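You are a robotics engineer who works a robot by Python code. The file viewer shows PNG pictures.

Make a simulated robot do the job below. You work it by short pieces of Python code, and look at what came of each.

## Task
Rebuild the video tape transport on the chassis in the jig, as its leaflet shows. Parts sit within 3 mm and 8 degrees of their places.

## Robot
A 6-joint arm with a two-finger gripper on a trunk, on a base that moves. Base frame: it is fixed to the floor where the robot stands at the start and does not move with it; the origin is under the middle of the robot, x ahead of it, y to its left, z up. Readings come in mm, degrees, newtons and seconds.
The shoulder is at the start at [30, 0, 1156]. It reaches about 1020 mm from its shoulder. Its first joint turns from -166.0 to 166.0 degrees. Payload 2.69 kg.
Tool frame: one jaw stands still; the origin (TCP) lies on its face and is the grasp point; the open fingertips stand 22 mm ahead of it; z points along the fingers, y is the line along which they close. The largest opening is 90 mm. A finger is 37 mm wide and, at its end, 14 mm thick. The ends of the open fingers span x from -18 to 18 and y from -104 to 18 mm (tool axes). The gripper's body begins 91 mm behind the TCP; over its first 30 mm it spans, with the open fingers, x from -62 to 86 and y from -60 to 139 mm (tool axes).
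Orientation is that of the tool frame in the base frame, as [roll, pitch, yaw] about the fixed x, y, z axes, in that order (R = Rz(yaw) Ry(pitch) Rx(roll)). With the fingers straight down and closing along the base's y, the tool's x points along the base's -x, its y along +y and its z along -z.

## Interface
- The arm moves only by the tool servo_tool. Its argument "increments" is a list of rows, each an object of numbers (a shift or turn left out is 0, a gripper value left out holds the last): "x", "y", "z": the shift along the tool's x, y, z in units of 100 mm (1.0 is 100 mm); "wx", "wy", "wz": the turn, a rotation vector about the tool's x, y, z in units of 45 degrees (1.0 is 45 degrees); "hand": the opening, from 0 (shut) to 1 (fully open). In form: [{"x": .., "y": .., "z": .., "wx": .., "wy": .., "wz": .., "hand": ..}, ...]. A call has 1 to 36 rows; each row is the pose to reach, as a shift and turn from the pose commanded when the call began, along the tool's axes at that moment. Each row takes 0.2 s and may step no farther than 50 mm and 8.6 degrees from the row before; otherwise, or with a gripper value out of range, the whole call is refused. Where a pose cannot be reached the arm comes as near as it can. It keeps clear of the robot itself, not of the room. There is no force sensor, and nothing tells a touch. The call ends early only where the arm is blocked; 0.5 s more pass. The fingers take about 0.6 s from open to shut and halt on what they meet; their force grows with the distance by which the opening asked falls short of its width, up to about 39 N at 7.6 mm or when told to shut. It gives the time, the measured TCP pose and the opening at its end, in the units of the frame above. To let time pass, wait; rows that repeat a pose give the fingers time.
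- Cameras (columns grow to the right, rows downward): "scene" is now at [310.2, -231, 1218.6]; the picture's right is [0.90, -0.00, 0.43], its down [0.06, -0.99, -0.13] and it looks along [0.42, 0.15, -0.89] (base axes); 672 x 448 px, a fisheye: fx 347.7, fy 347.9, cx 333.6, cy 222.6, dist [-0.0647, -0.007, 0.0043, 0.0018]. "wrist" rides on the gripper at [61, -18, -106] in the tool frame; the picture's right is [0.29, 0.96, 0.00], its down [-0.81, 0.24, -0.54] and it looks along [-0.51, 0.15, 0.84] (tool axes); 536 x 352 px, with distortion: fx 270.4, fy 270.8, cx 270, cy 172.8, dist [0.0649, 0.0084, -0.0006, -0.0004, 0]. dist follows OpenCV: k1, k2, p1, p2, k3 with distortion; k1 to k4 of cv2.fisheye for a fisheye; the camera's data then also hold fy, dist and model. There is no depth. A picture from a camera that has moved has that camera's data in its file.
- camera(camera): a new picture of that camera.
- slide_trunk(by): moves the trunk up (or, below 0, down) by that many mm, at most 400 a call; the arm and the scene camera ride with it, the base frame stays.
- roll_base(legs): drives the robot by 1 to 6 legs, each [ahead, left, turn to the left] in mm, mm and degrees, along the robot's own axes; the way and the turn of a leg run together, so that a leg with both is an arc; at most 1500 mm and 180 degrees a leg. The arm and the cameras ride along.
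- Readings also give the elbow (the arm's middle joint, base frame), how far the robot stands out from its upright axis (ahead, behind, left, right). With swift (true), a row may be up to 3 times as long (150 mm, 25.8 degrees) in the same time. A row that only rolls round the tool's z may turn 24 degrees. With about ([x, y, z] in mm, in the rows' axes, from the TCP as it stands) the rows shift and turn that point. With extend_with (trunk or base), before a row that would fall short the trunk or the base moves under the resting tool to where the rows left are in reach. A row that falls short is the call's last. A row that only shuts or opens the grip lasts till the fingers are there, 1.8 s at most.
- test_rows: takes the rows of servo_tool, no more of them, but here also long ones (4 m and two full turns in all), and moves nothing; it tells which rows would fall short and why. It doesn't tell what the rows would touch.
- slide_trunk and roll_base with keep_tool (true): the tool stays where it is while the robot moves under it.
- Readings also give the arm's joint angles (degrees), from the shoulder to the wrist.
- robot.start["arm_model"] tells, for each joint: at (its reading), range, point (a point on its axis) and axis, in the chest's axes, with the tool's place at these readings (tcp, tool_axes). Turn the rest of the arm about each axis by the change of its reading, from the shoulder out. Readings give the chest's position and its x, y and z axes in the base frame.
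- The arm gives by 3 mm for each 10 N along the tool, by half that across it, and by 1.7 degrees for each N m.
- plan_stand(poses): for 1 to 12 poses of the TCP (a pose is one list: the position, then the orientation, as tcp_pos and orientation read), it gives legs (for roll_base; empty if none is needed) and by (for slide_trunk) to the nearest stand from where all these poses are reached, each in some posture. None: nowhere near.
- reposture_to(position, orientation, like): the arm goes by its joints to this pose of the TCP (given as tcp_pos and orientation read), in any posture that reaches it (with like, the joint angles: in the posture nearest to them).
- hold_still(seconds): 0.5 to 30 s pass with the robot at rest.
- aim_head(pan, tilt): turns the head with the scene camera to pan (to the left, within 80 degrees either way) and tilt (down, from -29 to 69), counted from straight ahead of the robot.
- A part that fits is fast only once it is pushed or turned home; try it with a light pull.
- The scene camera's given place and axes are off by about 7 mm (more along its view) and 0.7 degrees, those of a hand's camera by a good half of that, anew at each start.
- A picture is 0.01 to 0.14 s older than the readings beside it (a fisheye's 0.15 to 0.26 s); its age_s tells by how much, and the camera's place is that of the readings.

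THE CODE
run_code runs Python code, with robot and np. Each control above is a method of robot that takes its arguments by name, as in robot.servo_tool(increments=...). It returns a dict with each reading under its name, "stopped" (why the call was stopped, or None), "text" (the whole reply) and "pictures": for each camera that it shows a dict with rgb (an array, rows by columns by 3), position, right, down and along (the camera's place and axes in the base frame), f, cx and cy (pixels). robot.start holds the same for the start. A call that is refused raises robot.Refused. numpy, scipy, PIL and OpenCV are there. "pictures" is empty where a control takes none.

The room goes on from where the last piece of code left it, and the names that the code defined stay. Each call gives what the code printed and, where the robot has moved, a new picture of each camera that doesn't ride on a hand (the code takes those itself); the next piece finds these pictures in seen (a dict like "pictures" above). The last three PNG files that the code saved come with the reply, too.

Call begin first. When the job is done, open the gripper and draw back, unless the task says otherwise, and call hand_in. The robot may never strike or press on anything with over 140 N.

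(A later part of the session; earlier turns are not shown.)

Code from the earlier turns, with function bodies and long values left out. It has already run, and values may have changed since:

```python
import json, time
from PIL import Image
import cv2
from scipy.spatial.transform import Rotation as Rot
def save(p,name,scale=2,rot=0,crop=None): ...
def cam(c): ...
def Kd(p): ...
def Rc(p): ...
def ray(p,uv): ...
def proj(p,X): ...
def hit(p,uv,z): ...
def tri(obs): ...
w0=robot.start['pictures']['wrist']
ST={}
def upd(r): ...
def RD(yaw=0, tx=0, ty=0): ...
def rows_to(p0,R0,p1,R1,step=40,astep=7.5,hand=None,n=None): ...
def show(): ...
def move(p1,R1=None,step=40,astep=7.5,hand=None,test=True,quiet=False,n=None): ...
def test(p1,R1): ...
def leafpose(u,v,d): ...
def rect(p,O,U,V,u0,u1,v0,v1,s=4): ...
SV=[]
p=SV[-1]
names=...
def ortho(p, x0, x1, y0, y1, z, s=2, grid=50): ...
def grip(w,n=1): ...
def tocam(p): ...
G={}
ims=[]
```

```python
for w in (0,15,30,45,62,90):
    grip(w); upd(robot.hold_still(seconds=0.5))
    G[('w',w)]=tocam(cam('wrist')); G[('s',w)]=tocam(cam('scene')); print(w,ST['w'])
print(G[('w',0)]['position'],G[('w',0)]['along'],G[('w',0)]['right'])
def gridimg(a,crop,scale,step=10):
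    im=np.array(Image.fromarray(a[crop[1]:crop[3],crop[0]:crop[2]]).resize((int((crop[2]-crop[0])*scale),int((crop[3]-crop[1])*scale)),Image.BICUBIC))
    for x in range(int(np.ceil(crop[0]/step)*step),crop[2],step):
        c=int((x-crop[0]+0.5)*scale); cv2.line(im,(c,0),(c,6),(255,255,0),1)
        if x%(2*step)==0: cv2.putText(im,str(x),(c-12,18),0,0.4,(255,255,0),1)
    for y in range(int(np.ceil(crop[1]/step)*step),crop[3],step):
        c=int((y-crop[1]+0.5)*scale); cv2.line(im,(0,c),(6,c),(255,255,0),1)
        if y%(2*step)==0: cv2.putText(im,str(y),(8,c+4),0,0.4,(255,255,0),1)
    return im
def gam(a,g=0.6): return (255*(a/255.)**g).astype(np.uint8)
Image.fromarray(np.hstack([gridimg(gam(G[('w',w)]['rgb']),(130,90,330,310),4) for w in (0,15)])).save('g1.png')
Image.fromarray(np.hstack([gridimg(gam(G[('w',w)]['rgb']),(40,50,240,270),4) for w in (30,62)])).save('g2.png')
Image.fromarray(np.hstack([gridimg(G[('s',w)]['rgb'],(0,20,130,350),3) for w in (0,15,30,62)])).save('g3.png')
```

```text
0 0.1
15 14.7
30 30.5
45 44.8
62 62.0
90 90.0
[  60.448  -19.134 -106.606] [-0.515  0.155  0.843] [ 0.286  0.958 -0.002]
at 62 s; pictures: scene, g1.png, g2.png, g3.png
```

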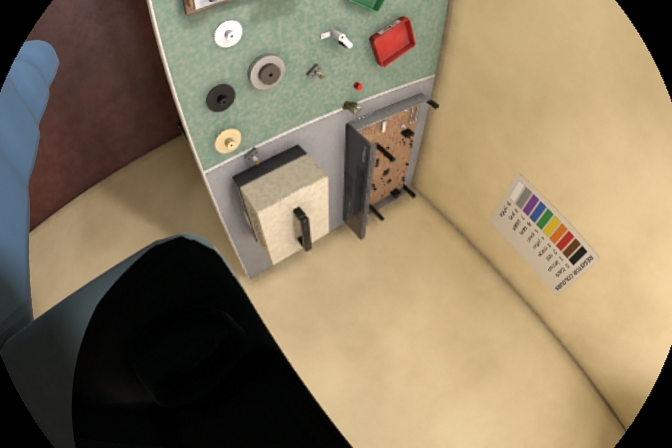

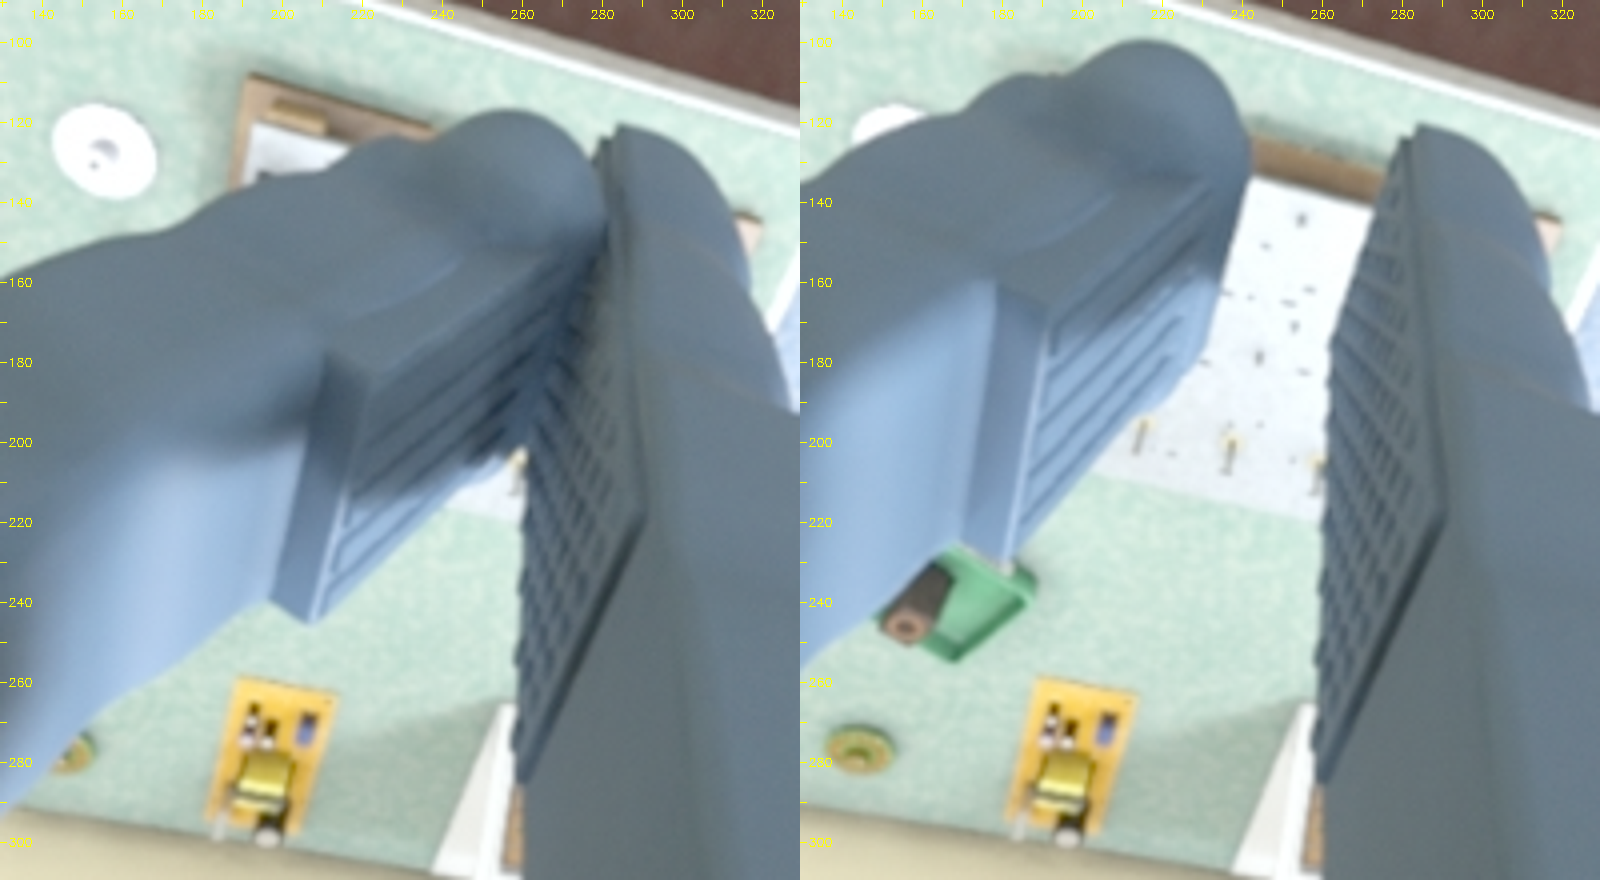

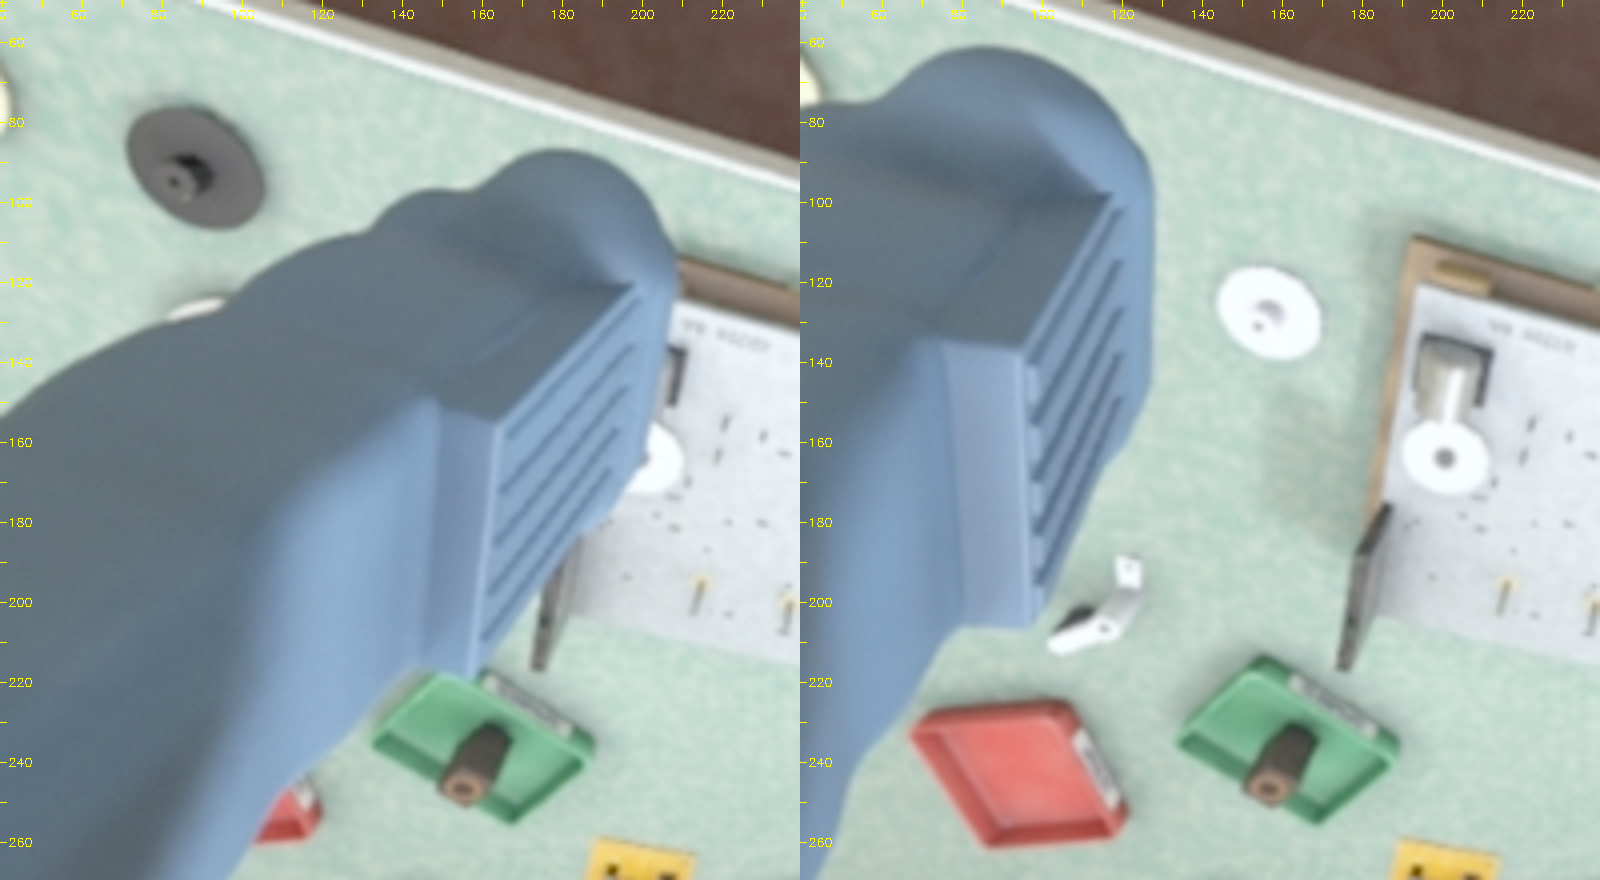

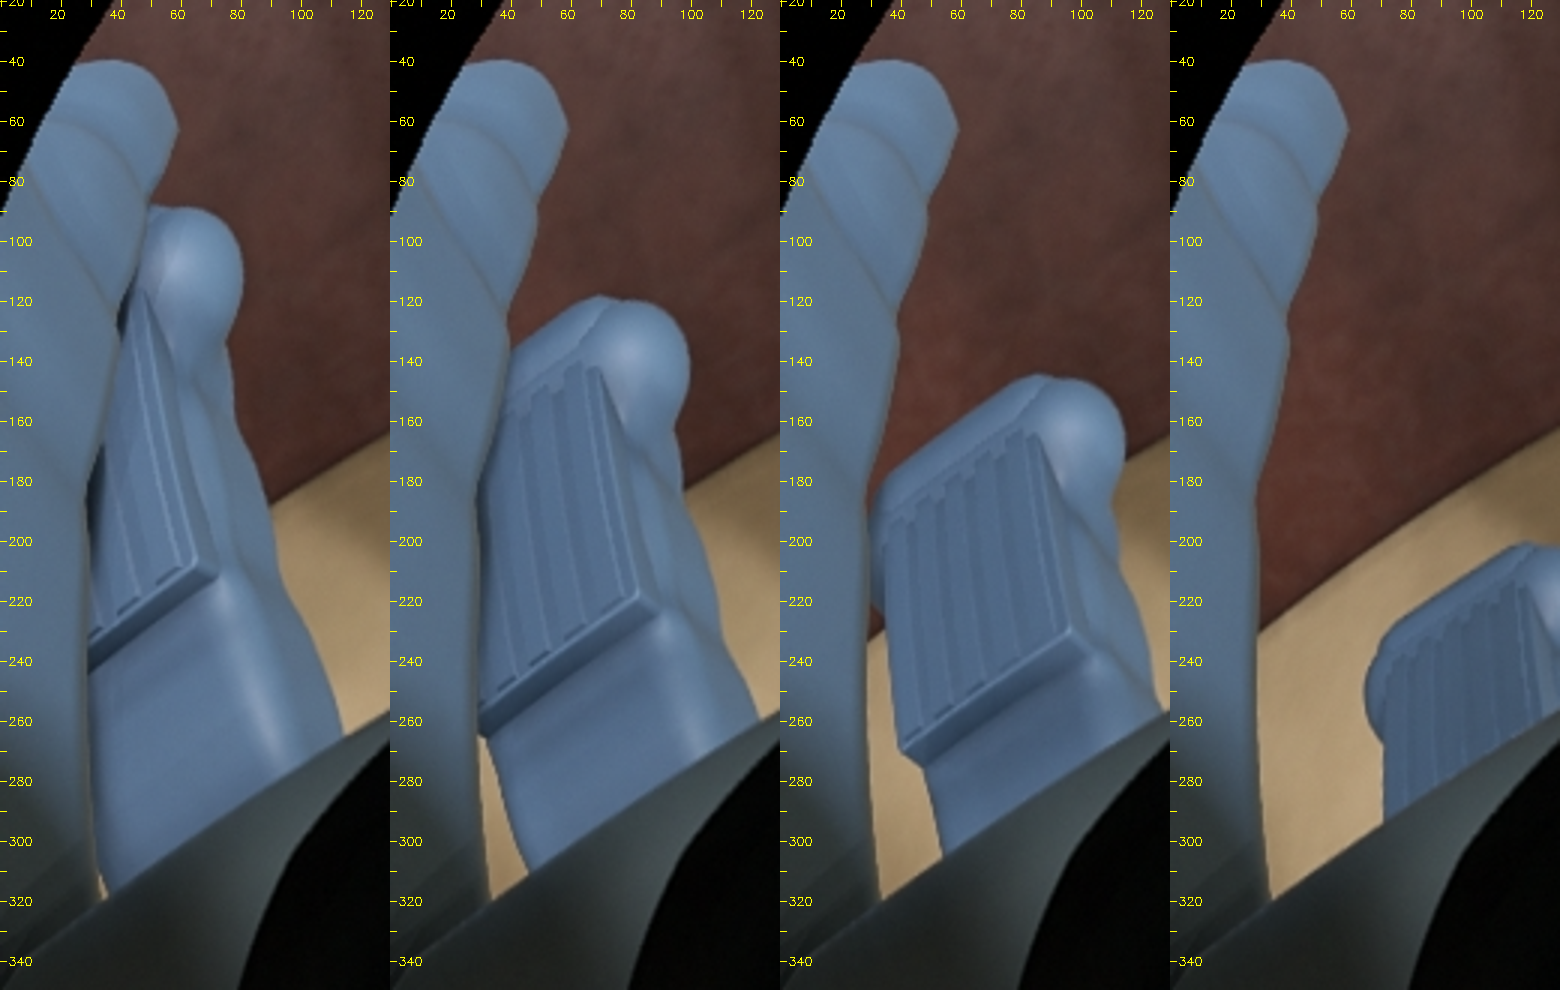

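```python
print(tri([(G[('w',0)],(207,245)),(G[('s',0)],(65,207))]))
print(tri([(G[('w',15)],(181,230)),(G[('s',15)],(83,218))]))
print(tri([(G[('w',30)],(157,219)),(G[('s',30)],(97,229))]))
print(tri([(G[('w',30)],(163,156)),(G[('s',30)],(41,269))]))
def hitx(p,uv,x,ax=0):
    v=ray(p,uv); return p['position']+v*(x-p['position'][ax])/v[ax]
for xx in (14,16):
  print('x',xx)
  for w,a,b in ((0,(221,183),(268,152)),(15,(191,166),(231,134)),(30,(163,156),(198,121)),(62,(94,137),(118,98))):
    A=hitx(G[('w',w)],a,xx);B=hitx(G[('w',w)],b,xx); print(w,A,B,np.linalg.norm(A-B),np.degrees(np.arctan2(B[1]-A[1],B[2]-A[2])))
print('fixed pad', hitx(G[('w',0)],(281,124),16), hitx(G[('w',0)],(290,218),16), hitx(G[('w',0)],(259,286),-16),hitx(G[('w',0)],(262,175),-16))
for w,uv in ((0,(256,116.5)),(15,(215,99)),(30,(179,86.5)),(62,(86,61))): print(w,hitx(G[('w',w)],uv,13))
```

```text
(array([-17.271, -19.78 , -38.387]), [array([-1.3,  0.6]), array([-1.4, -1.3])])
(array([-17.195, -29.719, -33.468]), [array([-0.5,  0.2]), array([-0.5, -0.5])])
(array([-16.417, -37.441, -29.132]), [array([ 0.6, -0.3]), array([0.5, 0.5])])
(array([  9.258, -38.722, -27.226]), [array([-0.9,  0.3]), array([-0.6, -0.6])])
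x 14
0 [ 14.    -19.831 -42.555] [ 14.     -5.894 -16.303] 29.721966565014274 27.963154864058833
15 [ 14.    -29.297 -37.855] [ 14.    -20.822 -10.26 ] 28.86785869895014 17.073244057699302
30 [ 14.    -36.6   -34.145] [ 14.    -33.11   -4.137] 30.209880372827588 6.634491561521109
62 [ 14.    -54.974 -34.677] [ 14.    -61.773  -4.913] 30.531068442843498 -12.866985125925211
x 16
0 [ 16.    -19.801 -45.313] [ 16.     -6.464 -20.192] 28.44217734533187 27.963154864058826
15 [ 16.    -28.858 -40.812] [ 16.    -20.753 -14.422] 27.60663889248967 17.07324405769931
30 [ 16.    -35.785 -37.182] [ 16.    -32.445  -8.47 ] 28.906130229705713 6.6344915615211075
62 [ 16.    -53.344 -37.767] [ 16.    -59.852  -9.278] 29.222604173202793 -12.86698512592519
fixed pad [16.    -0.398 10.085] [ 16.     -0.315 -53.311] [-16.      0.072 -51.457] [-16.     -0.547  14.415]
0 [ 13.    -11.803  18.466]
15 [ 13.    -32.594  24.459]
30 [ 13.    -49.647  30.175]
62 [ 13.    -87.925  25.537]
at 62 s; pictures: none, as the robot has not moved
```

```python
upd(robot.aim_head(pan=0,tilt=10))
move([420,0,1150],RD(0))
r=upd(robot.roll_base(legs=[[0,0,12.1],[100,-370,0]])); print(r['text'])
```

```text
t 66.1 tcp [419.1, 1.3, 1148.4] ori [-179.9, -0.1, -179.9] w 90.0 J [-0.3, 1.7, 0.0, 121.4, -0.2, 56.9, 0.5] stop None
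   err [-0.9  1.3 -1.6]
t: 69.4
tcp_pos: [585.6, -259.9, 1149.4]
orientation: [-180.0, -0.2, -168.1]
gripper_width: 90.0
joint angles: [-0.4, 1.7, 0.0, 121.5, -0.1, 56.8, 0.4]
elbow: [253.2, -333.2, 1560.6]
trunk travel left (down, up): [-225.0, 315.0]
robot x, y, heading: [179.2, -346.1, 11.7]
stands out: [465.0, 270.0, 270.0, 270.0]
chest position: [178.0, -346.9, 1157.0]
chest axes: [[0.9786, 0.2058, -0.0017], [-0.2058, 0.9786, -0.0006], [0.0015, 0.0009, 1.0]]
head pan, tilt: [0.0, 9.9]
at 69 s; pictures: scene
```

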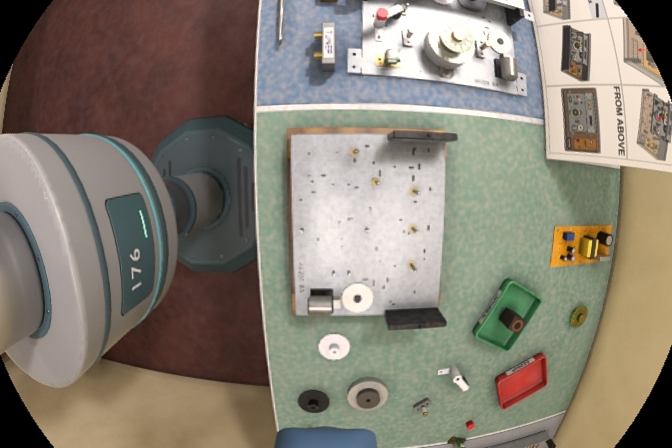

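```python
upd(robot.aim_head(pan=0,tilt=20))
VIEWS=[]
def snap(settle=0.6,keep=True):
    if settle: upd(robot.hold_still(seconds=settle))
    v=dict(p=ST['p'].copy(),R=ST['R'].copy(),w=ST['w'],J=list(ST['r']['joint angles']),head=tuple(ST['r']['head pan, tilt']),base=tuple(ST['r']['robot x, y, heading']))
    v['wrist']=cam('wrist'); v['scene']=cam('scene')
    if keep: VIEWS.append(v)
    return v
def both(v,name='b.png',s=1.5):
    a=v['wrist']['rgb'];b=v['scene']['rgb']
    A=np.zeros((448,536+672,3),np.uint8);A[:352,:536]=a;A[:,536:]=b
    save(A,name,s)
Y0=12
move([600,-260,960],RD(Y0))
v=snap(); both(v)
```

```text
t 72.0 tcp [598.0, -260.5, 960.3] ori [-180.0, -0.3, -168.1] w 90.0 J [0.1, 22.6, 0.0, 130.4, -0.3, 27.0, 0.1] stop None
   err [-2.  -0.5  0.3]
at 73 s; pictures: scene, b.png
```

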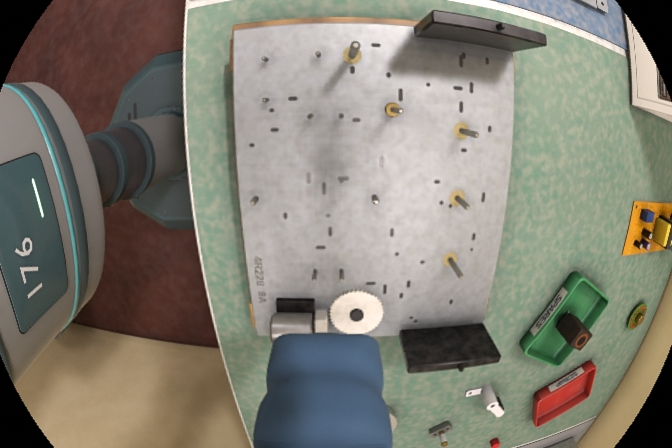

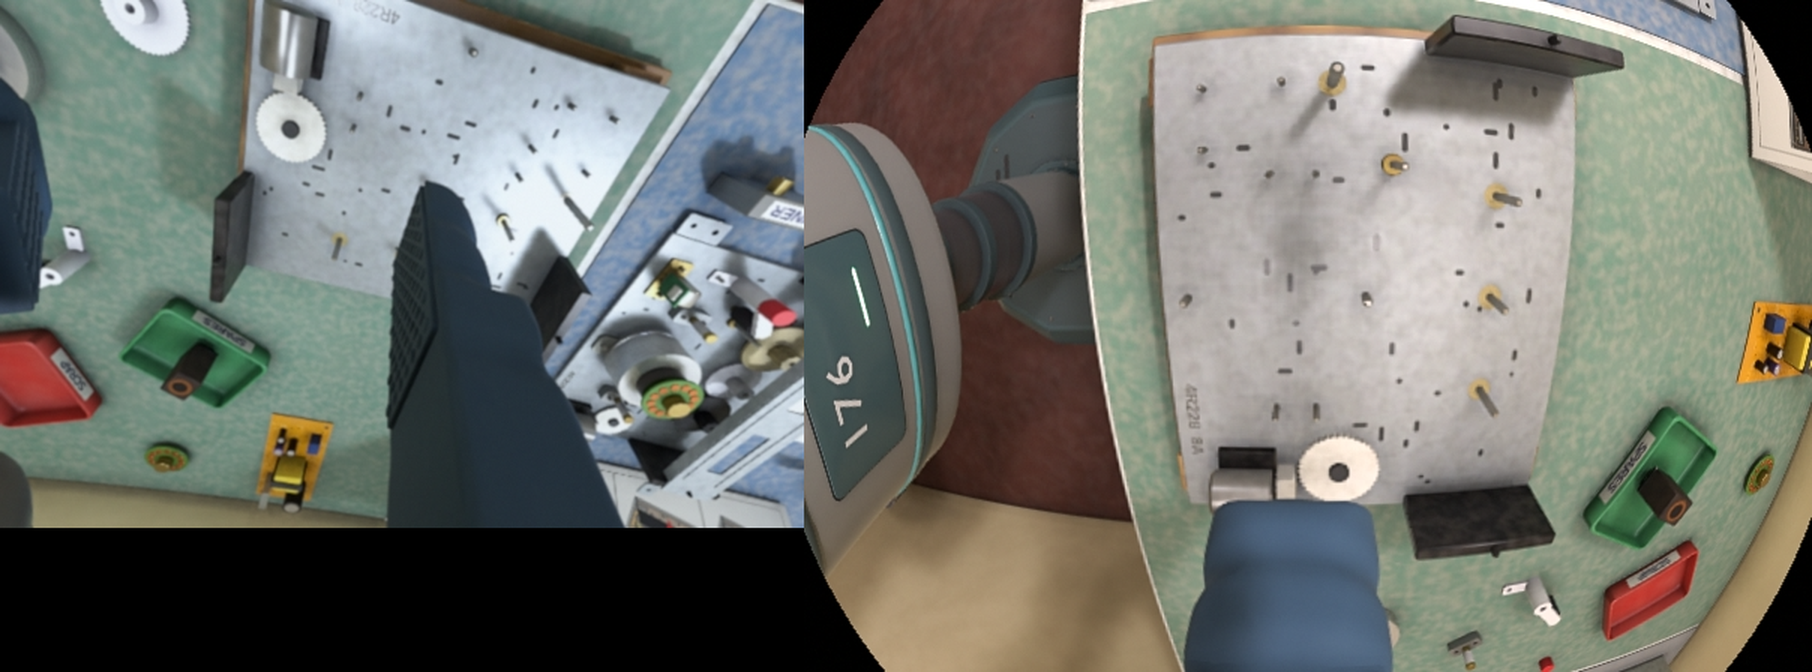

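```python
C0=np.array([625,-222,0.])
def viewpose(yaw,z,tx,ty,dx=0,dy=-25):
    R=RD(yaw,tx,ty)
    # the tool's axis meets the chassis at the given offset
    p=C0+RD(yaw)@np.array([dx,dy,0]); p[2]=805
    return p-R[:,2]*(z-805)/(-R[2,2]),R
plan=[(12,915,0,0,0,-20),(12,940,12,0,20,-10),(12,940,-12,0,-20,-20),(-20,940,0,12,0,-20),(-50,930,0,-8,0,-30),(-78,915,0,0,-20,-10),(-78,970,10,8,20,-20),
(-123,940,-8,0,0,-20),(-90,990,0,0,0,-30),(-33,980,-8,-8,0,-30),(30,1000,0,10,0,-30),(57,930,8,0,0,-20),(102,915,0,0,0,-20),(102,960,-10,8,20,-20),(147,940,0,-8,0,-20),(80,950,8,-8,-30,-20),(40,915,0,0,30,-40)]
for a in plan:
    p_,R_=viewpose(*a)
    rows=rows_to(ST['p'],ST['R'],p_,R_)
    t=robot.test_rows(increments=rows)['text']
    if 'every row' not in t: print(a,t); continue
    move(p_,R_,quiet=True); v=snap(); print(a,np.round(v['p']-p_,1),np.round(Rot.from_matrix(R_.T@v['R']).as_rotvec(degrees=True),2))
print(len(VIEWS))
import pickle
pickle.dump(VIEWS,open('views.pkl','wb'))
```

```text
(12, 915, 0, 0, 0, -20) [ 1.1 -0.1 -0.2] [ 0.2 -0.2  0.2]
(12, 940, 12, 0, 20, -10) [-0.7 -1.1  0.1] [ 0.1  -0.16 -0.27]
(12, 940, -12, 0, -20, -20) [-2.3  1.2 -0.8] [-0.1 -0.   0. ]
(-20, 940, 0, 12, 0, -20) [ 3.7  0.6 -1.1] [-0.12 -0.    0.1 ]
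(-50, 930, 0, -8, 0, -30) [-1.5  1.4  1.2] [ 0.17 -0.   -0.2 ]
(-78, 915, 0, 0, -20, -10) [ 1.8 -2.   1.1] [-0.1  0.1  0. ]
(-78, 970, 10, 8, 20, -20) [ 0.4 -0.1 -0.6] [-0.24 -0.09 -0.19]
(-123, 940, -8, 0, 0, -20) [-1.3  0.4 -0.3] [ 0.3  -0.11  0.09]
(-90, 990, 0, 0, 0, -30) [0.8 0.7 0.1] [ 0.  -0.2  0.4]
(-33, 980, -8, -8, 0, -30) [-1.8 -0.2  0.5] [-0.16 -0.02 -0.06]
(30, 1000, 0, 10, 0, -30) [0.  1.6 0.3] [ 0.1  0.  -0. ]
(57, 930, 8, 0, 0, -20) [ 0.6 -0.5 -0.4] [-0.4  -0.14 -0.28]
(102, 915, 0, 0, 0, -20) [ 2.  -2.3 -0.7] [0.1 0.2 0.2]
(102, 960, -10, 8, 20, -20) [-0.9  0.9 -0.5] [ 0.14 -0.29  0.15]
(147, 940, 0, -8, 0, -20) [-0.5  0.7  0.2] [-0.31  0.1  -0.1 ]
(80, 950, 8, -8, -30, -20) [-1.4  1.9  2.5] [ 0.13 -0.24 -0.1 ]
(40, 915, 0, 0, 30, -40) [ 1.2 -2.7 -1.8] [-0.   0.3  0.1]
18
at 112 s; pictures: scene
```

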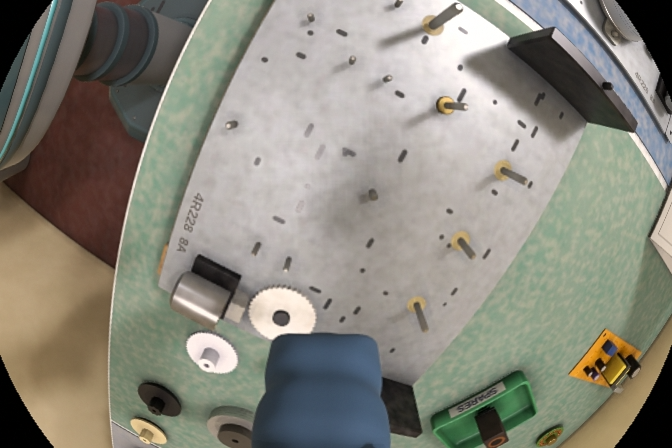

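```python
v=VIEWS[0]
print(tri([(v['scene'],(357,314.5)),(v['wrist'],(193.5,86))]))
print(tri([(v['scene'],(252,145)),(v['wrist'],(355.5,46.5))]))
ims=[ortho(VIEWS[i][c],500,760,-370,-80,802,2.5) for i,c in ((0,'scene'),(1,'wrist'),(6,'scene'),(13,'wrist'))]
Image.fromarray(np.vstack([np.hstack(ims[:2]),np.hstack(ims[2:])])).save('m.png')
for v in VIEWS[:6]:
    for c in ('scene','wrist'):
        print(c,v['R'].T@(v[c]['position']-v['p']),v['R'].T@v[c]['along'],end=' ')
    print()
```

```text
(array([ 628.929, -319.716,  820.196]), [array([2.5, 1.5]), array([ 1.5, -1.9])])
(array([ 538.176, -215.292,  823.056]), [array([-1.7, -1. ]), array([-1.3,  1. ])])
scene [  0.643  80.416 -61.898] [-0.002 -0.344  0.939] wrist [  62.577  -18.266 -106.982] [-0.514  0.153  0.844] 
scene [  0.235  79.764 -62.98 ] [-0.001 -0.34   0.94 ] wrist [  60.98   -19.224 -106.547] [-0.513  0.155  0.844] 
scene [ -0.179  79.843 -62.014] [-0.    -0.341  0.94 ] wrist [  62.294  -18.622 -105.959] [-0.513  0.156  0.844] 
scene [ -0.884  80.101 -62.396] [-0.001 -0.341  0.94 ] wrist [  60.098  -17.487 -106.226] [-0.516  0.155  0.843] 
scene [  0.659  79.601 -63.822] [-0.    -0.342  0.94 ] wrist [  62.435  -18.934 -108.216] [-0.513  0.155  0.844] 
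scene [ -1.106  80.116 -62.229] [-0.001 -0.341  0.94 ] wrist [  60.154  -18.822 -106.342] [-0.512  0.155  0.845]
at 112 s; pictures: m.png
```

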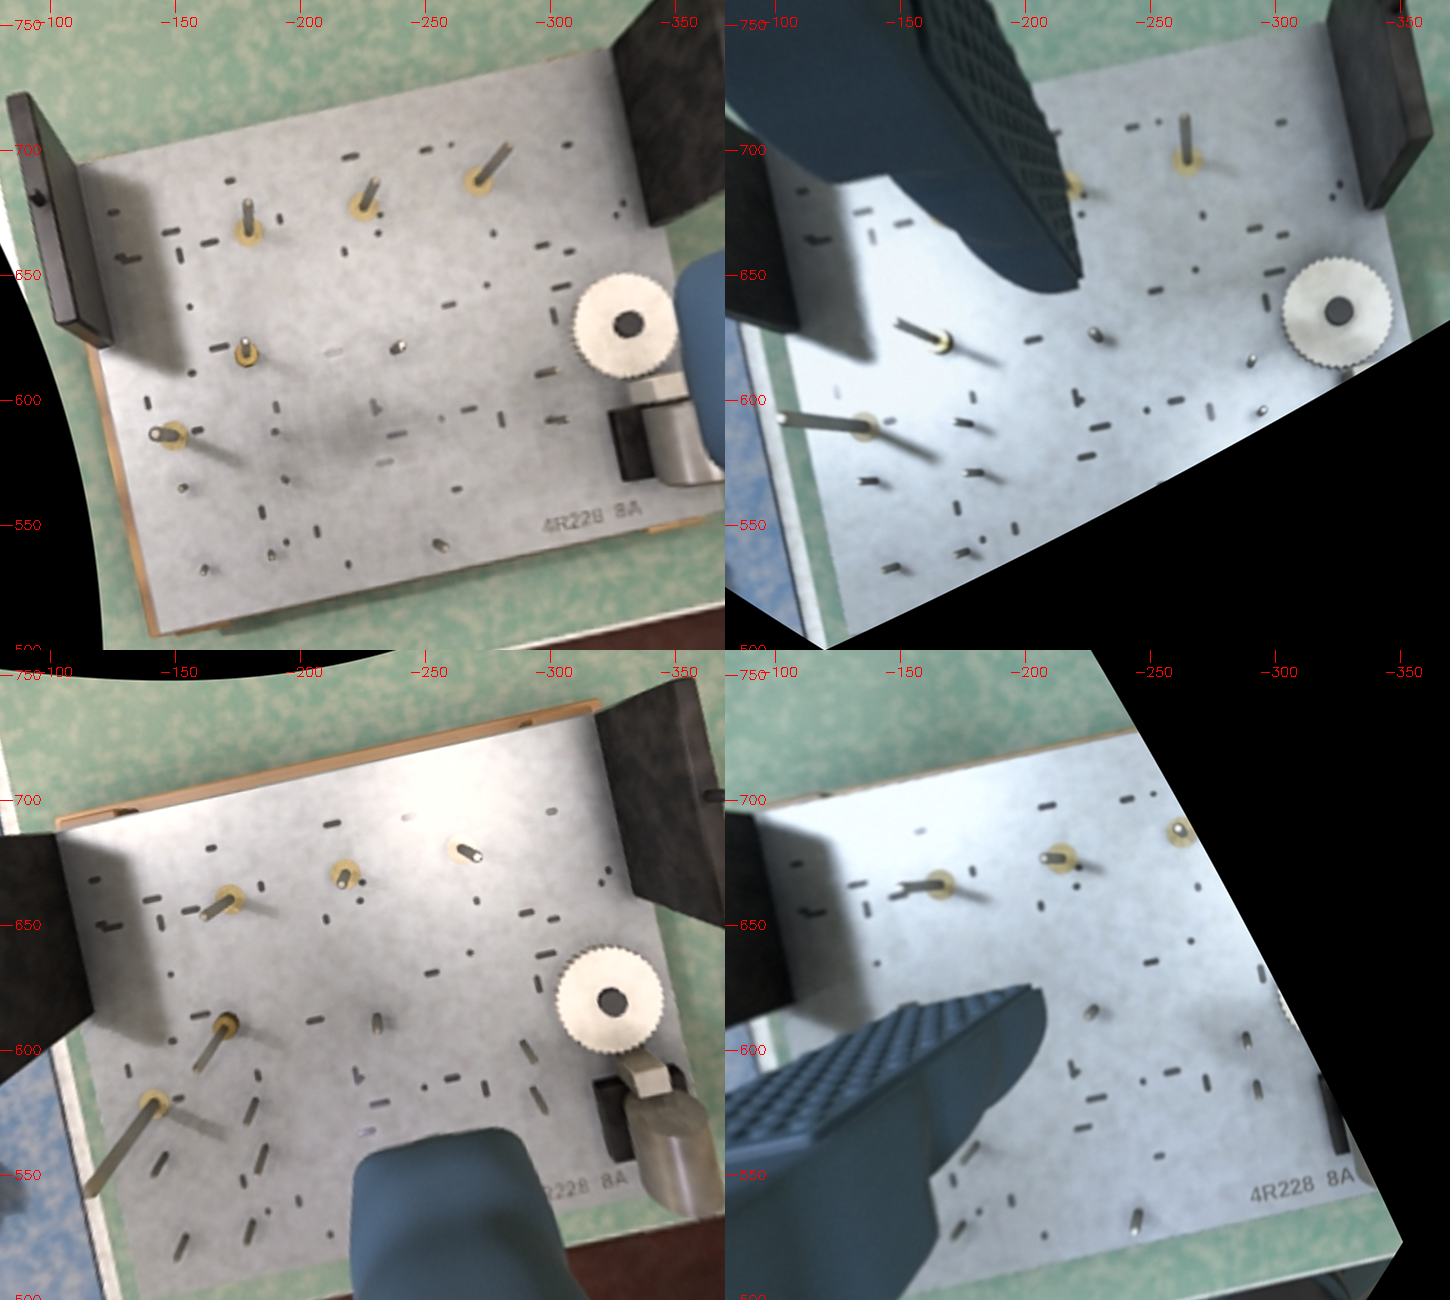

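```python
from scipy import ndimage as ndi
from scipy.optimize import least_squares
from scipy.spatial import cKDTree
mk=np.array([(230,181),(350,157),(426,150),(451,145),(567,145),(114,213),(171,232),(209,242),(180,255),(280,219),(380,215),(378,233),(344,252),(493,233),(543,245),(569,251),(561,287),(553,315),(487,285),(448,305),(623,203),(616,215),(190,307),(219,348),(192,373),(147,402),(197,430),(276,407),(334,352),(397,434),(385,462),(442,419),(469,409),(501,419),(457,489),(262,512),(317,531),(286,542),(348,564)],float)
uv0=proj(VIEWS[0]['scene'],np.c_[760-mk[:,1]/2.5,-80-mk[:,0]/2.5,np.full(len(mk),802)])
ZC=808.
MK=hit(VIEWS[0]['scene'],uv0,ZC)
def blobs(p,z,x0=490,x1=760,y0=-370,y1=-80,s=3):
    a=ortho(p,x0,x1,y0,y1,z,s,0).astype(np.float32).mean(2)
    bg=cv2.morphologyEx(cv2.GaussianBlur(a,(0,0),1.0),cv2.MORPH_CLOSE,cv2.getStructuringElement(cv2.MORPH_ELLIPSE,(19,19)))
    d=(bg-cv2.GaussianBlur(a,(0,0),1.0))/np.maximum(bg,1)
    lab,n=ndi.label((d>0.13)&(bg>70))
    out=[]
    for i,sl in enumerate(ndi.find_objects(lab)):
        m=lab[sl]==i+1
        ar=m.sum()/s/s
        if ar<2 or ar>45: continue
        dd=d[sl]*m; mx=dd.max()
        if mx<0.2: continue
        w=np.clip(dd-0.4*mx,0,0.4*mx)
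        cy,cx=ndi.center_of_mass(w)
        out.append([x1-(cy+sl[0].start)/s,y1-(cx+sl[1].start)/s,z,ar])
    return np.array(out).reshape(-1,4)
def match(B,M,maxd=25,tol=1.6):
    if len(B)<4: return []
    T=cKDTree(B[:,:2]); best=(0,None)
    for m in M:
        for j in T.query_ball_point(m[:2],maxd):
            t=B[j,:2]-m[:2]
            d,_=T.query(M[:,:2]+t); sc=np.sum(np.exp(-(d/2.0)**2))
            if sc>best[0]: best=(sc,t)
    if best[1] is None: return []
    P=M[:,:2]+best[1]
    for th in (3.5,2.5,2,tol):
        d,j=T.query(P); ok=d<th
        if ok.sum()<5: return []
        A=np.c_[M[:,:2]-M[ok,:2].mean(0),np.ones(len(M))]
        P=A@np.linalg.lstsq(A[ok],B[j[ok],:2],rcond=None)[0]
    d,j=T.query(P); ok=d<tol*0.7
    return [(i,j[i]) for i in np.where(ok)[0]]
OBS=[]
for k,v in enumerate(VIEWS):
    for c in ('scene','wrist'):
        B=blobs(v[c],ZC); m=match(B,MK)
        print(k,c,len(B),len(m),end=' | ')
        for i,j in m: OBS.append((k,c,i,proj(v[c],B[j,:3])))
    print()
```

```text
0 scene 77 38 | 0 wrist 47 25 | 
1 scene 62 33 | 1 wrist 43 29 | 
2 scene 75 37 | 2 wrist 54 30 | 
3 scene 75 33 | 3 wrist 32 26 | 
4 scene 64 36 | 4 wrist 43 25 | 
5 scene 66 35 | 5 wrist 50 27 | 
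6 scene 72 33 | 6 wrist 35 14 | 
7 scene 79 38 | 7 wrist 50 26 | 
8 scene 65 32 | 8 wrist 45 26 | 
9 scene 75 34 | 9 wrist 45 24 | 
10 scene 76 35 | 10 wrist 50 30 | 
11 scene 81 35 | 11 wrist 50 28 | 
12 scene 71 35 | 12 wrist 41 28 | 
13 scene 64 30 | 13 wrist 52 24 | 
14 scene 65 31 | 14 wrist 62 28 | 
15 scene 64 31 | 15 wrist 60 27 | 
16 scene 78 36 | 16 wrist 40 20 | 
17 scene 62 33 | 17 wrist 44 25 |
at 112 s; pictures: none, as the robot has not moved
```

```python
from scipy.sparse import lil_matrix
def nomext(views,c):
    P=np.mean([v['R'].T@(v[c]['position']-v['p']) for v in views],0)
    Q=Rot.from_matrix([ortho_(v['R'].T@Rc(v[c])) for v in views]).mean().as_matrix()
    return P,Q
def ortho_(M):
    U,S,Vt=np.linalg.svd(M); return U@Vt
NOM={c:nomext(VIEWS,c) for c in ('scene','wrist')}
INT={c:{k:VIEWS[0][c][k] for k in ('f','fy','cx','cy','dist','model')} for c in ('scene','wrist')}
def mkcam(c,p,R,ext,rgb=None):
    q=dict(INT[c]); Q=R@ext[1]
    q.update(position=p+R@ext[0],right=Q[:,0],down=Q[:,1],along=Q[:,2],rgb=rgb)
    return q
def rv(w): return Rot.from_rotvec(np.radians(w)).as_matrix()
nV=len(VIEWS); nM=len(MK)
grp={}
for k,c,i,uv in OBS: grp.setdefault((k,c),[]).append((i,uv))
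grp={kc:(np.array([a for a,b in L]),np.array([b for a,b in L])) for kc,L in grp.items()}
def unpack(x):
    ext={c:(NOM[c][0]+x[6*j:6*j+3],NOM[c][1]@rv(x[6*j+3:6*j+6])) for j,c in enumerate(('scene','wrist'))}
    D=x[12:12+6*nV].reshape(nV,6)
    o=12+6*nV
    M=np.c_[MK[:,:2]+x[o:o+2*nM].reshape(nM,2),np.zeros(nM)]
    M[:,2]=ZC+x[-3]+x[-2]*(M[:,0]-625)/100+x[-1]*(M[:,1]+222)/100
    return ext,D,M
def res(x,full=False):
    ext,D,M=unpack(x); out=[]
    for (k,c),(idx,uv) in grp.items():
        v=VIEWS[k]
        q=mkcam(c,v['p']+D[k,:3],rv(D[k,3:])@v['R'],ext[c])
        out.append((np.atleast_2d(proj(q,M[idx]))-uv).ravel()/0.25)
    if full: return out
    out.append((D[:,:3]/1.0).ravel()); out.append((D[:,3:]/0.2).ravel())
    out.append(x[:12]/np.array([7,7,7,.7,.7,.7,4,4,4,.4,.4,.4]))
    return np.concatenate(out)
x=np.zeros(12+6*nV+2*nM+3)
t0=time.time()
sol=least_squares(res,x,loss='soft_l1',f_scale=2,max_nfev=25); x=sol.x
print(time.time()-t0,sol.cost)
ext,D,M=unpack(x)
print('ext',x[:12]); print('plane',x[-3:]); print(D)
print([round(float(np.sqrt(np.mean(o**2))*0.25),2) for o in res(x,True)])
for k,v in enumerate(VIEWS):
    print(k,v['wrist']['position']-(v['p']+v['R']@NOM['wrist'][0]), v['scene']['position']-(v['p']+v['R']@NOM['scene'][0]), D[k,:3])
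```

```text
25.55625319480896 1955.3635682713166
ext [-3.583  3.435 -5.795 -0.098 -0.341  0.015  0.291 -0.157  5.616 -0.047  0.112  0.071]
plane [ 7.813 -0.17  -0.153]
[[-1.058  0.441 -0.599 -0.145 -0.179 -0.06 ]
 [-0.225  0.385  0.15  -0.103  0.02   0.086]
 [ 0.039  0.602 -1.048 -0.13   0.078 -0.014]
 [ 0.843  0.579 -0.162  0.008 -0.027 -0.034]
 [-0.317  0.094  1.533  0.001  0.083 -0.004]
 [ 0.503 -0.606  0.227  0.209  0.006 -0.05 ]
 [-0.478  0.289 -0.395  0.084 -0.108 -0.093]
 [-0.384 -0.03   0.508  0.004 -0.046 -0.16 ]
 [ 0.313  0.195  1.015 -0.032 -0.028  0.095]
 [-1.17  -0.775  0.435  0.151 -0.124  0.062]
 [ 1.269 -0.054 -0.059 -0.009  0.233 -0.037]
 [ 0.649 -0.005 -0.939 -0.059  0.004  0.128]
 [ 0.364  0.178 -0.486 -0.084 -0.245  0.002]
 [-1.514  0.673  0.222  0.102  0.192  0.029]
 [ 0.133 -0.357  0.836  0.085  0.209 -0.05 ]
 [ 1.045  0.594  0.317 -0.233  0.329  0.034]
 [-0.05  -1.574 -0.978  0.049 -0.234  0.045]
 [-0.138 -1.036 -0.42   0.021 -0.121 -0.008]]
[0.15, 0.2, 0.22, 0.32, 0.3, 0.35, 0.17, 0.24, 0.23, 0.33, 0.29, 0.67, 0.29, 0.9, 0.29, 0.45, 0.46, 0.64, 0.27, 0.47, 0.21, 0.29, 0.25, 0.31, 0.3, 0.39, 0.35, 0.59, 0.45, 0.75, 0.39, 0.81, 0.25, 0.48, 0.23, 0.24]
0 [-1.508 -0.102  0.414] [-0.912  0.32  -0.49 ] [-1.058  0.441 -0.599]
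1 [ 0.25  -0.711 -0.024] [-0.379 -0.232  0.588] [-0.225  0.385  0.15 ]
2 [-1.128 -0.523 -0.572] [ 0.03  -0.147 -0.353] [ 0.039  0.602 -1.048]
3 [ 0.743  1.222 -0.133] [0.649 0.322 0.043] [ 0.843  0.579 -0.162]
4 [-1.083 -0.093  1.888] [-0.602 -0.117  1.574] [-0.317  0.094  1.533]
5 [ 0.348 -0.948 -0.099] [ 0.758 -0.587 -0.032] [ 0.503 -0.606  0.227]
6 [-0.785 -0.582  0.152] [-0.123  0.192 -0.53 ] [-0.478  0.289 -0.395]
7 [ 0.264 -0.103 -1.132] [-0.022 -0.292 -0.299] [-0.384 -0.03   0.508]
8 [ 0.147 -0.715  0.27 ] [ 0.29  -0.37   0.164] [0.313 0.195 1.015]
9 [-0.453  1.122  0.24 ] [-0.914 -0.378 -0.491] [-1.17  -0.775  0.435]
10 [1.157 0.142 0.553] [ 1.194 -0.358 -0.765] [ 1.269 -0.054 -0.059]
11 [ 0.815 -1.04  -0.093] [ 0.095 -0.697 -0.474] [ 0.649 -0.005 -0.939]
12 [ 0.349  0.637 -0.275] [ 0.953 -0.03   0.226] [ 0.364  0.178 -0.486]
13 [-1.419  0.183 -0.018] [-2.185  0.474  0.55 ] [-1.514  0.673  0.222]
14 [ 0.393 -0.03   0.124] [-0.793  0.004  0.901] [ 0.133 -0.357  0.836]
15 [-1.323 -0.271 -0.37 ] [ 0.033 -0.286  0.363] [1.045 0.594 0.317]
16 [ 0.615 -0.723  0.197] [ 0.672 -1.811 -0.366] [-0.05  -1.574 -0.978]
17 [-0.523 -0.304 -0.192] [-0.029 -1.034  0.111] [-0.138 -1.036 -0.42 ]
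at 112 s; pictures: none, as the robot has not moved
```

```python
def pnp(q,X,uv,sp=5,sr=1,sig=0.25):
    R0=Rc(q);p0=q['position']
    def mk_(y):
        o=dict(q);Q=rv(y[3:])@R0;o.update(position=p0+y[:3],right=Q[:,0],down=Q[:,1],along=Q[:,2]);return o
    f=lambda y:np.r_[((np.atleast_2d(proj(mk_(y),X))-uv)/sig).ravel(),y[:3]/sp,y[3:]/sr]
    s=least_squares(f,np.zeros(6),loss='soft_l1',f_scale=2)
    return mk_(s.x),s.x,np.sqrt(np.mean(s.fun[:-6]**2))*sig
for k,v in enumerate(VIEWS):
    o={}
    for c in ('scene','wrist'):
        idx,uv=grp[(k,c)]
        q=mkcam(c,v['p']+D[k,:3],rv(D[k,3:])@v['R'],ext[c])
        o[c]=pnp(q,M[idx],uv)
    print(k,v['head'],np.round([o['scene'][2],o['wrist'][2]],2), np.round(v['R'].T@(o['scene'][1][:3]-o['wrist'][1][:3]),2),np.round(v['R'].T@(o['scene'][1][3:]-o['wrist'][1][3:]),2))
```

```text
0 (0.0, 20.0) [0.1  0.07] [ 1.12 -0.67  0.19] [-0.25 -0.24  0.02]
1 (0.0, 20.0) [0.06 0.11] [ 0.59 -0.21 -0.3 ] [-0.23 -0.11  0.04]
2 (0.0, 20.0) [0.22 0.21] [ 0.39  0.42 -0.52] [-0.09 -0.02  0.06]
3 (0.0, 20.0) [0.08 0.06] [ 0.99 -1.37  0.3 ] [-0.44 -0.24  0.04]
4 (0.0, 20.0) [0.15 0.07] [ 0.25 -0.09 -0.11] [-0.1   0.06  0.08]
5 (0.0, 20.0) [0.1  0.07] [ 1.48 -0.49 -0.5 ] [-0.07 -0.08  0.09]
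6 (0.0, 20.0) [0.14 0.07] [ 2.52 -0.22  0.25] [ 0.1  -0.37  0.16]
7 (0.0, 20.0) [0.12 0.06] [ 2.93 -0.13  1.03] [ 0.1  -0.51  0.15]
8 (0.0, 20.0) [0.11 0.06] [ 1.32 -2.24 -0.15] [-0.22 -0.24  0.11]
9 (0.0, 20.0) [0.1  0.26] [ 1.93 -0.59 -0.05] [ 0.04 -0.28  0.14]
10 (0.0, 20.0) [0.09 0.09] [ 1.78 -1.43 -0.54] [-0.33 -0.25  0.1 ]
11 (0.0, 20.0) [0.08 0.07] [-0.28 -0.83 -0.16] [-0.29 -0.08 -0.02]
12 (0.0, 20.0) [0.17 0.11] [ 0.66 -0.05  0.19] [-0.16 -0.3  -0.02]
13 (0.0, 20.0) [0.1  0.08] [ 0.26 -0.62  0.95] [-0.08 -0.32  0.04]
14 (0.0, 20.0) [0.07 0.17] [ 0.02 -0.5   1.23] [ 0.   -0.3   0.03]
15 (0.0, 20.0) [0.1  0.09] [-0.58 -1.13  0.75] [-0.01  0.01  0.09]
16 (0.0, 20.0) [0.1  0.06] [ 0.71 -0.13  0.08] [-0.12 -0.37  0.04]
17 (0.0, 20.0) [0.18 0.07] [ 0.94 -0.56  0.57] [-0.28 -0.29  0.04]
at 112 s; pictures: none, as the robot has not moved
```

```python
MK=M.copy(); ZC=float(M[:,2].mean())
def zpl(X): return ZC_0+PL[0]*(X[...,0]-625)/100+PL[1]*(X[...,1]+222)/100
ZC_0=808+x[-3]; PL=x[-2:]
def locate(q,sp=5,sr=1):
    B=blobs(q,ZC); m=match(B,MK)
    if len(m)<5: return None
    uv=np.array([proj(q,B[j,:3]) for i,j in m]); idx=[i for i,j in m]
    o,y,e=pnp(q,MK[idx],uv,sp,sr); o['n']=len(m); o['e']=e
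    return o
move([600,-250,915],RD(12))
for i in range(8):
    r=upd(robot.hold_still(seconds=0.5))
    o=[]
    for c in ('wrist','scene'):
        pc=cam(c)
        q=locate(mkcam(c,ST['p'],ST['R'],ext[c],pc['rgb']))
        Rt=Rc(q)@ext[c][1].T; pt=q['position']-Rt@ext[c][0]
        o.append((pt,Rot.from_matrix(Rt@RD(12).T).as_rotvec(degrees=True)))
    print(r['t'],r['tcp_pos'],r['orientation'],r['joint angles'][1:4],o[0][0].round(2),o[0][1].round(2),o[1][0].round(2),o[1][1].round(2))
```

```text
t 112.9 tcp [598.8, -251.3, 916.6] ori [-179.8, 0.1, -168.3] w 90.0 J [-1.1, 29.0, 0.0, 130.2, -0.7, 20.6, 1.9] stop None
   err [-1.2 -1.3  1.6]
113.4 [599.0, -251.3, 916.4] [-179.9, 0.1, -168.0] [29.0, 0.0, 130.2] [ 600.31 -250.79  915.7 ] [-0.35  0.05 -0.06] [ 599.72 -251.13  915.85] [-0.11 -0.1  -0.13]
113.9 [599.0, -251.3, 916.4] [-180.0, 0.0, -167.9] [29.0, 0.0, 130.2] [ 600.32 -250.76  915.69] [-0.36  0.06 -0.04] [ 599.54 -251.03  915.8 ] [-0.08 -0.08 -0.08]
114.4 [599.1, -251.3, 916.4] [-180.0, 0.1, -167.9] [29.0, 0.0, 130.2] [ 600.33 -250.77  915.71] [-0.36  0.05 -0.04] [ 599.56 -251.03  915.81] [-0.08 -0.09 -0.08]
115.0 [599.1, -251.3, 916.4] [-180.0, 0.1, -167.9] [29.0, 0.0, 130.2] [ 600.33 -250.77  915.71] [-0.36  0.05 -0.04] [ 599.56 -251.03  915.81] [-0.08 -0.09 -0.08]
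115.5 [599.1, -251.3, 916.4] [-180.0, 0.1, -167.9] [29.0, 0.0, 130.2] [ 600.33 -250.76  915.71] [-0.37  0.06 -0.04] [ 599.56 -251.03  915.81] [-0.08 -0.09 -0.08]
116.0 [599.1, -251.3, 916.4] [-180.0, 0.1, -167.9] [29.0, 0.0, 130.2] [ 600.34 -250.78  915.71] [-0.36  0.05 -0.04] [ 599.56 -251.03  915.82] [-0.08 -0.09 -0.08]
116.5 [599.1, -251.3, 916.4] [-180.0, 0.1, -167.9] [29.0, 0.0, 130.2] [ 600.33 -250.78  915.71] [-0.36  0.05 -0.05] [ 599.56 -251.04  915.81] [-0.08 -0.09 -0.08]
117.0 [599.1, -251.3, 916.4] [-180.0, 0.1, -167.9] [29.0, 0.0, 130.2] [ 600.34 -250.78  915.71] [-0.35  0.06 -0.04] [ 599.55 -251.03  915.81] [-0.08 -0.09 -0.08]
at 117 s; pictures: scene
```

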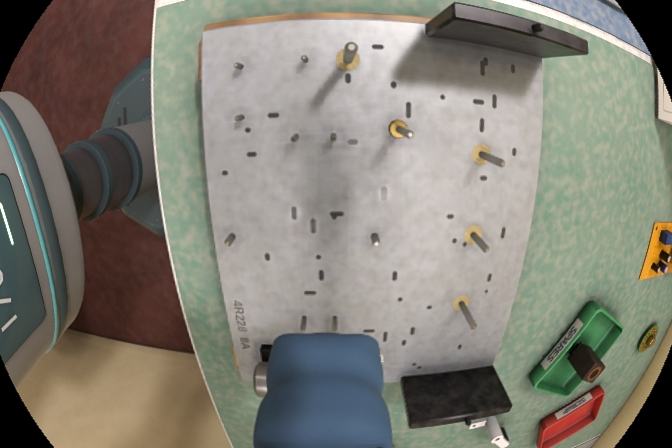

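```python
def gn(f,x,it=8,k=2.0,eps=1e-4,verbose=False):
    x=x.copy()
    for i in range(it):
        r=f(x); J=np.empty((len(r),len(x)))
        for j in range(len(x)):
            y=x.copy(); y[j]+=eps; J[:,j]=(f(y)-r)/eps
        w=1/(1+(r/k)**2)
        H=J.T@(J*w[:,None]); dx=-np.linalg.solve(H+1e-9*np.eye(len(x)),J.T@(w*r)); x+=dx
        if verbose: print(i,np.sum(np.log1p((r/k)**2)),np.abs(dx).max())
        if np.abs(dx).max()<2e-3: break
    return x,np.sqrt(np.diag(np.linalg.inv(H+1e-9*np.eye(len(x)))))
ZC=808.; MK=hit(VIEWS[0]['scene'],uv0,ZC)
x,sd=gn(res,x,12,verbose=True)
ext,D,M=unpack(x)
print('ext',x[:12]); print(sd[:12]); print('plane',x[-3:],sd[-3:]); print(D.std(0))
print([round(float(np.sqrt(np.median(o**2))*0.25*1.48),2) for o in res(x,True)])
```

```text
0 760.5571018505768 0.2729323867892822
1 745.6853167792144 0.12261588261624809
2 739.4006423631706 0.08285152085079331
3 736.2963643423038 0.07022102317503096
4 734.5977042968909 0.05308091614871329
5 733.6856581569411 0.034157595619352416
6 733.2353867689565 0.027725169308351783
7 733.0210103026578 0.021477058404892196
8 732.9164803245828 0.01610393928787372
9 732.8633138885332 0.011822348709466144
10 732.8353670821346 0.008568048397452236
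11 732.820384353781 0.006164444139371141
ext [-3.661  3.311 -5.7   -0.082 -0.349  0.015  0.412 -0.745  5.846 -0.131  0.199  0.082]
[0.38  0.533 1.994 0.059 0.094 0.212 0.587 0.493 2.149 0.062 0.132 0.192]
plane [ 7.78  -0.156 -0.048] [1.558 0.107 0.103]
[0.692 0.615 0.689 0.083 0.142 0.067]
[0.13, 0.19, 0.22, 0.34, 0.19, 0.28, 0.14, 0.18, 0.19, 0.42, 0.12, 0.8, 0.14, 1.36, 0.22, 0.59, 0.34, 0.65, 0.26, 0.44, 0.2, 0.27, 0.22, 0.36, 0.18, 0.35, 0.27, 1.05, 0.25, 1.34, 0.21, 1.45, 0.17, 0.62, 0.1, 0.14]
at 117 s; pictures: none, as the robot has not moved
```

```python
def blueness(a):
    a=a.astype(float); return (a[...,2]-a[...,0])/(a.sum(-1)+10)
def edge1(prof):
    prof=np.array(prof); g=np.abs(np.diff(prof)); i=np.argmax(g); lo,hi=max(i-2,0),min(i+3,len(g))
    return (g[lo:hi]*np.arange(lo,hi)).sum()/g[lo:hi].sum()+0.5
for k,v in enumerate(VIEWS):
    a=v['scene']['rgb'].astype(float)[...,0]; b=v['wrist']['rgb'].astype(float)[...,0]
    print(k,np.round([edge1(a[325:343,300:350].mean(1))+325,edge1(a[415:435,245:268].mean(0))+245,edge1(a[415:435,380:402].mean(0))+380, edge1(b[200:230,252:268].mean(0))+252,edge1(b[114:128,285:290].mean(1))+114],2),v['J'][6], np.round(v['R'].T@v['scene']['along'],4))
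```

```text
0 [332.5  254.5  390.27 260.33 120.63] 0.1 [-0.002 -0.344  0.939]
1 [332.63 254.59 390.64 260.33 120.71] 1.7 [-0.001 -0.34   0.94 ]
2 [332.76 254.1  390.28 260.32 118.74] 34.3 [-0.    -0.341  0.94 ]
3 [332.56 254.25 391.43 260.29 120.79] -28.4 [-0.001 -0.341  0.94 ]
4 [332.17 254.37 391.76 260.25 120.66] 21.8 [-0.    -0.342  0.94 ]
5 [330.58 256.94 394.26 261.05 120.72] 92.2 [-0.001 -0.341  0.94 ]
6 [329.61 255.42 392.44 260.41 120.71] 90.6 [-0.    -0.342  0.94 ]
7 [330.88 255.44 391.67 260.36 120.69] 80.7 [ 0.    -0.343  0.939]
8 [327.55 253.58 392.3  260.33 120.68] 165.4 [ 0.001 -0.341  0.94 ]
9 [325.95 254.64 399.16 260.38 120.69] 107.8 [-0.002 -0.341  0.94 ]
10 [330.99 256.48 393.61 260.47 120.69] 46.8 [ 0.    -0.342  0.94 ]
11 [332.52 252.75 392.18 260.29 120.7 ] -12.9 [-0.003 -0.341  0.94 ]
12 [332.58 251.09 388.43 255.68 120.77] -22.0 [ 0.001 -0.342  0.94 ]
13 [331.09 248.91 386.03 260.32 120.71] -85.8 [-0.001 -0.343  0.94 ]
14 [330.53 247.44 385.67 260.4  120.66] -76.3 [ 0.001 -0.342  0.94 ]
15 [329.38 248.92 387.31 260.73 120.64] -141.6 [-0.    -0.342  0.94 ]
16 [332.17 248.57 386.16 260.67 120.8 ] -81.1 [-0.    -0.341  0.94 ]
17 [332.93 252.87 388.3  260.41 120.75] -30.6 [-0.001 -0.342  0.94 ]
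at 117 s; pictures: none, as the robot has not moved
```

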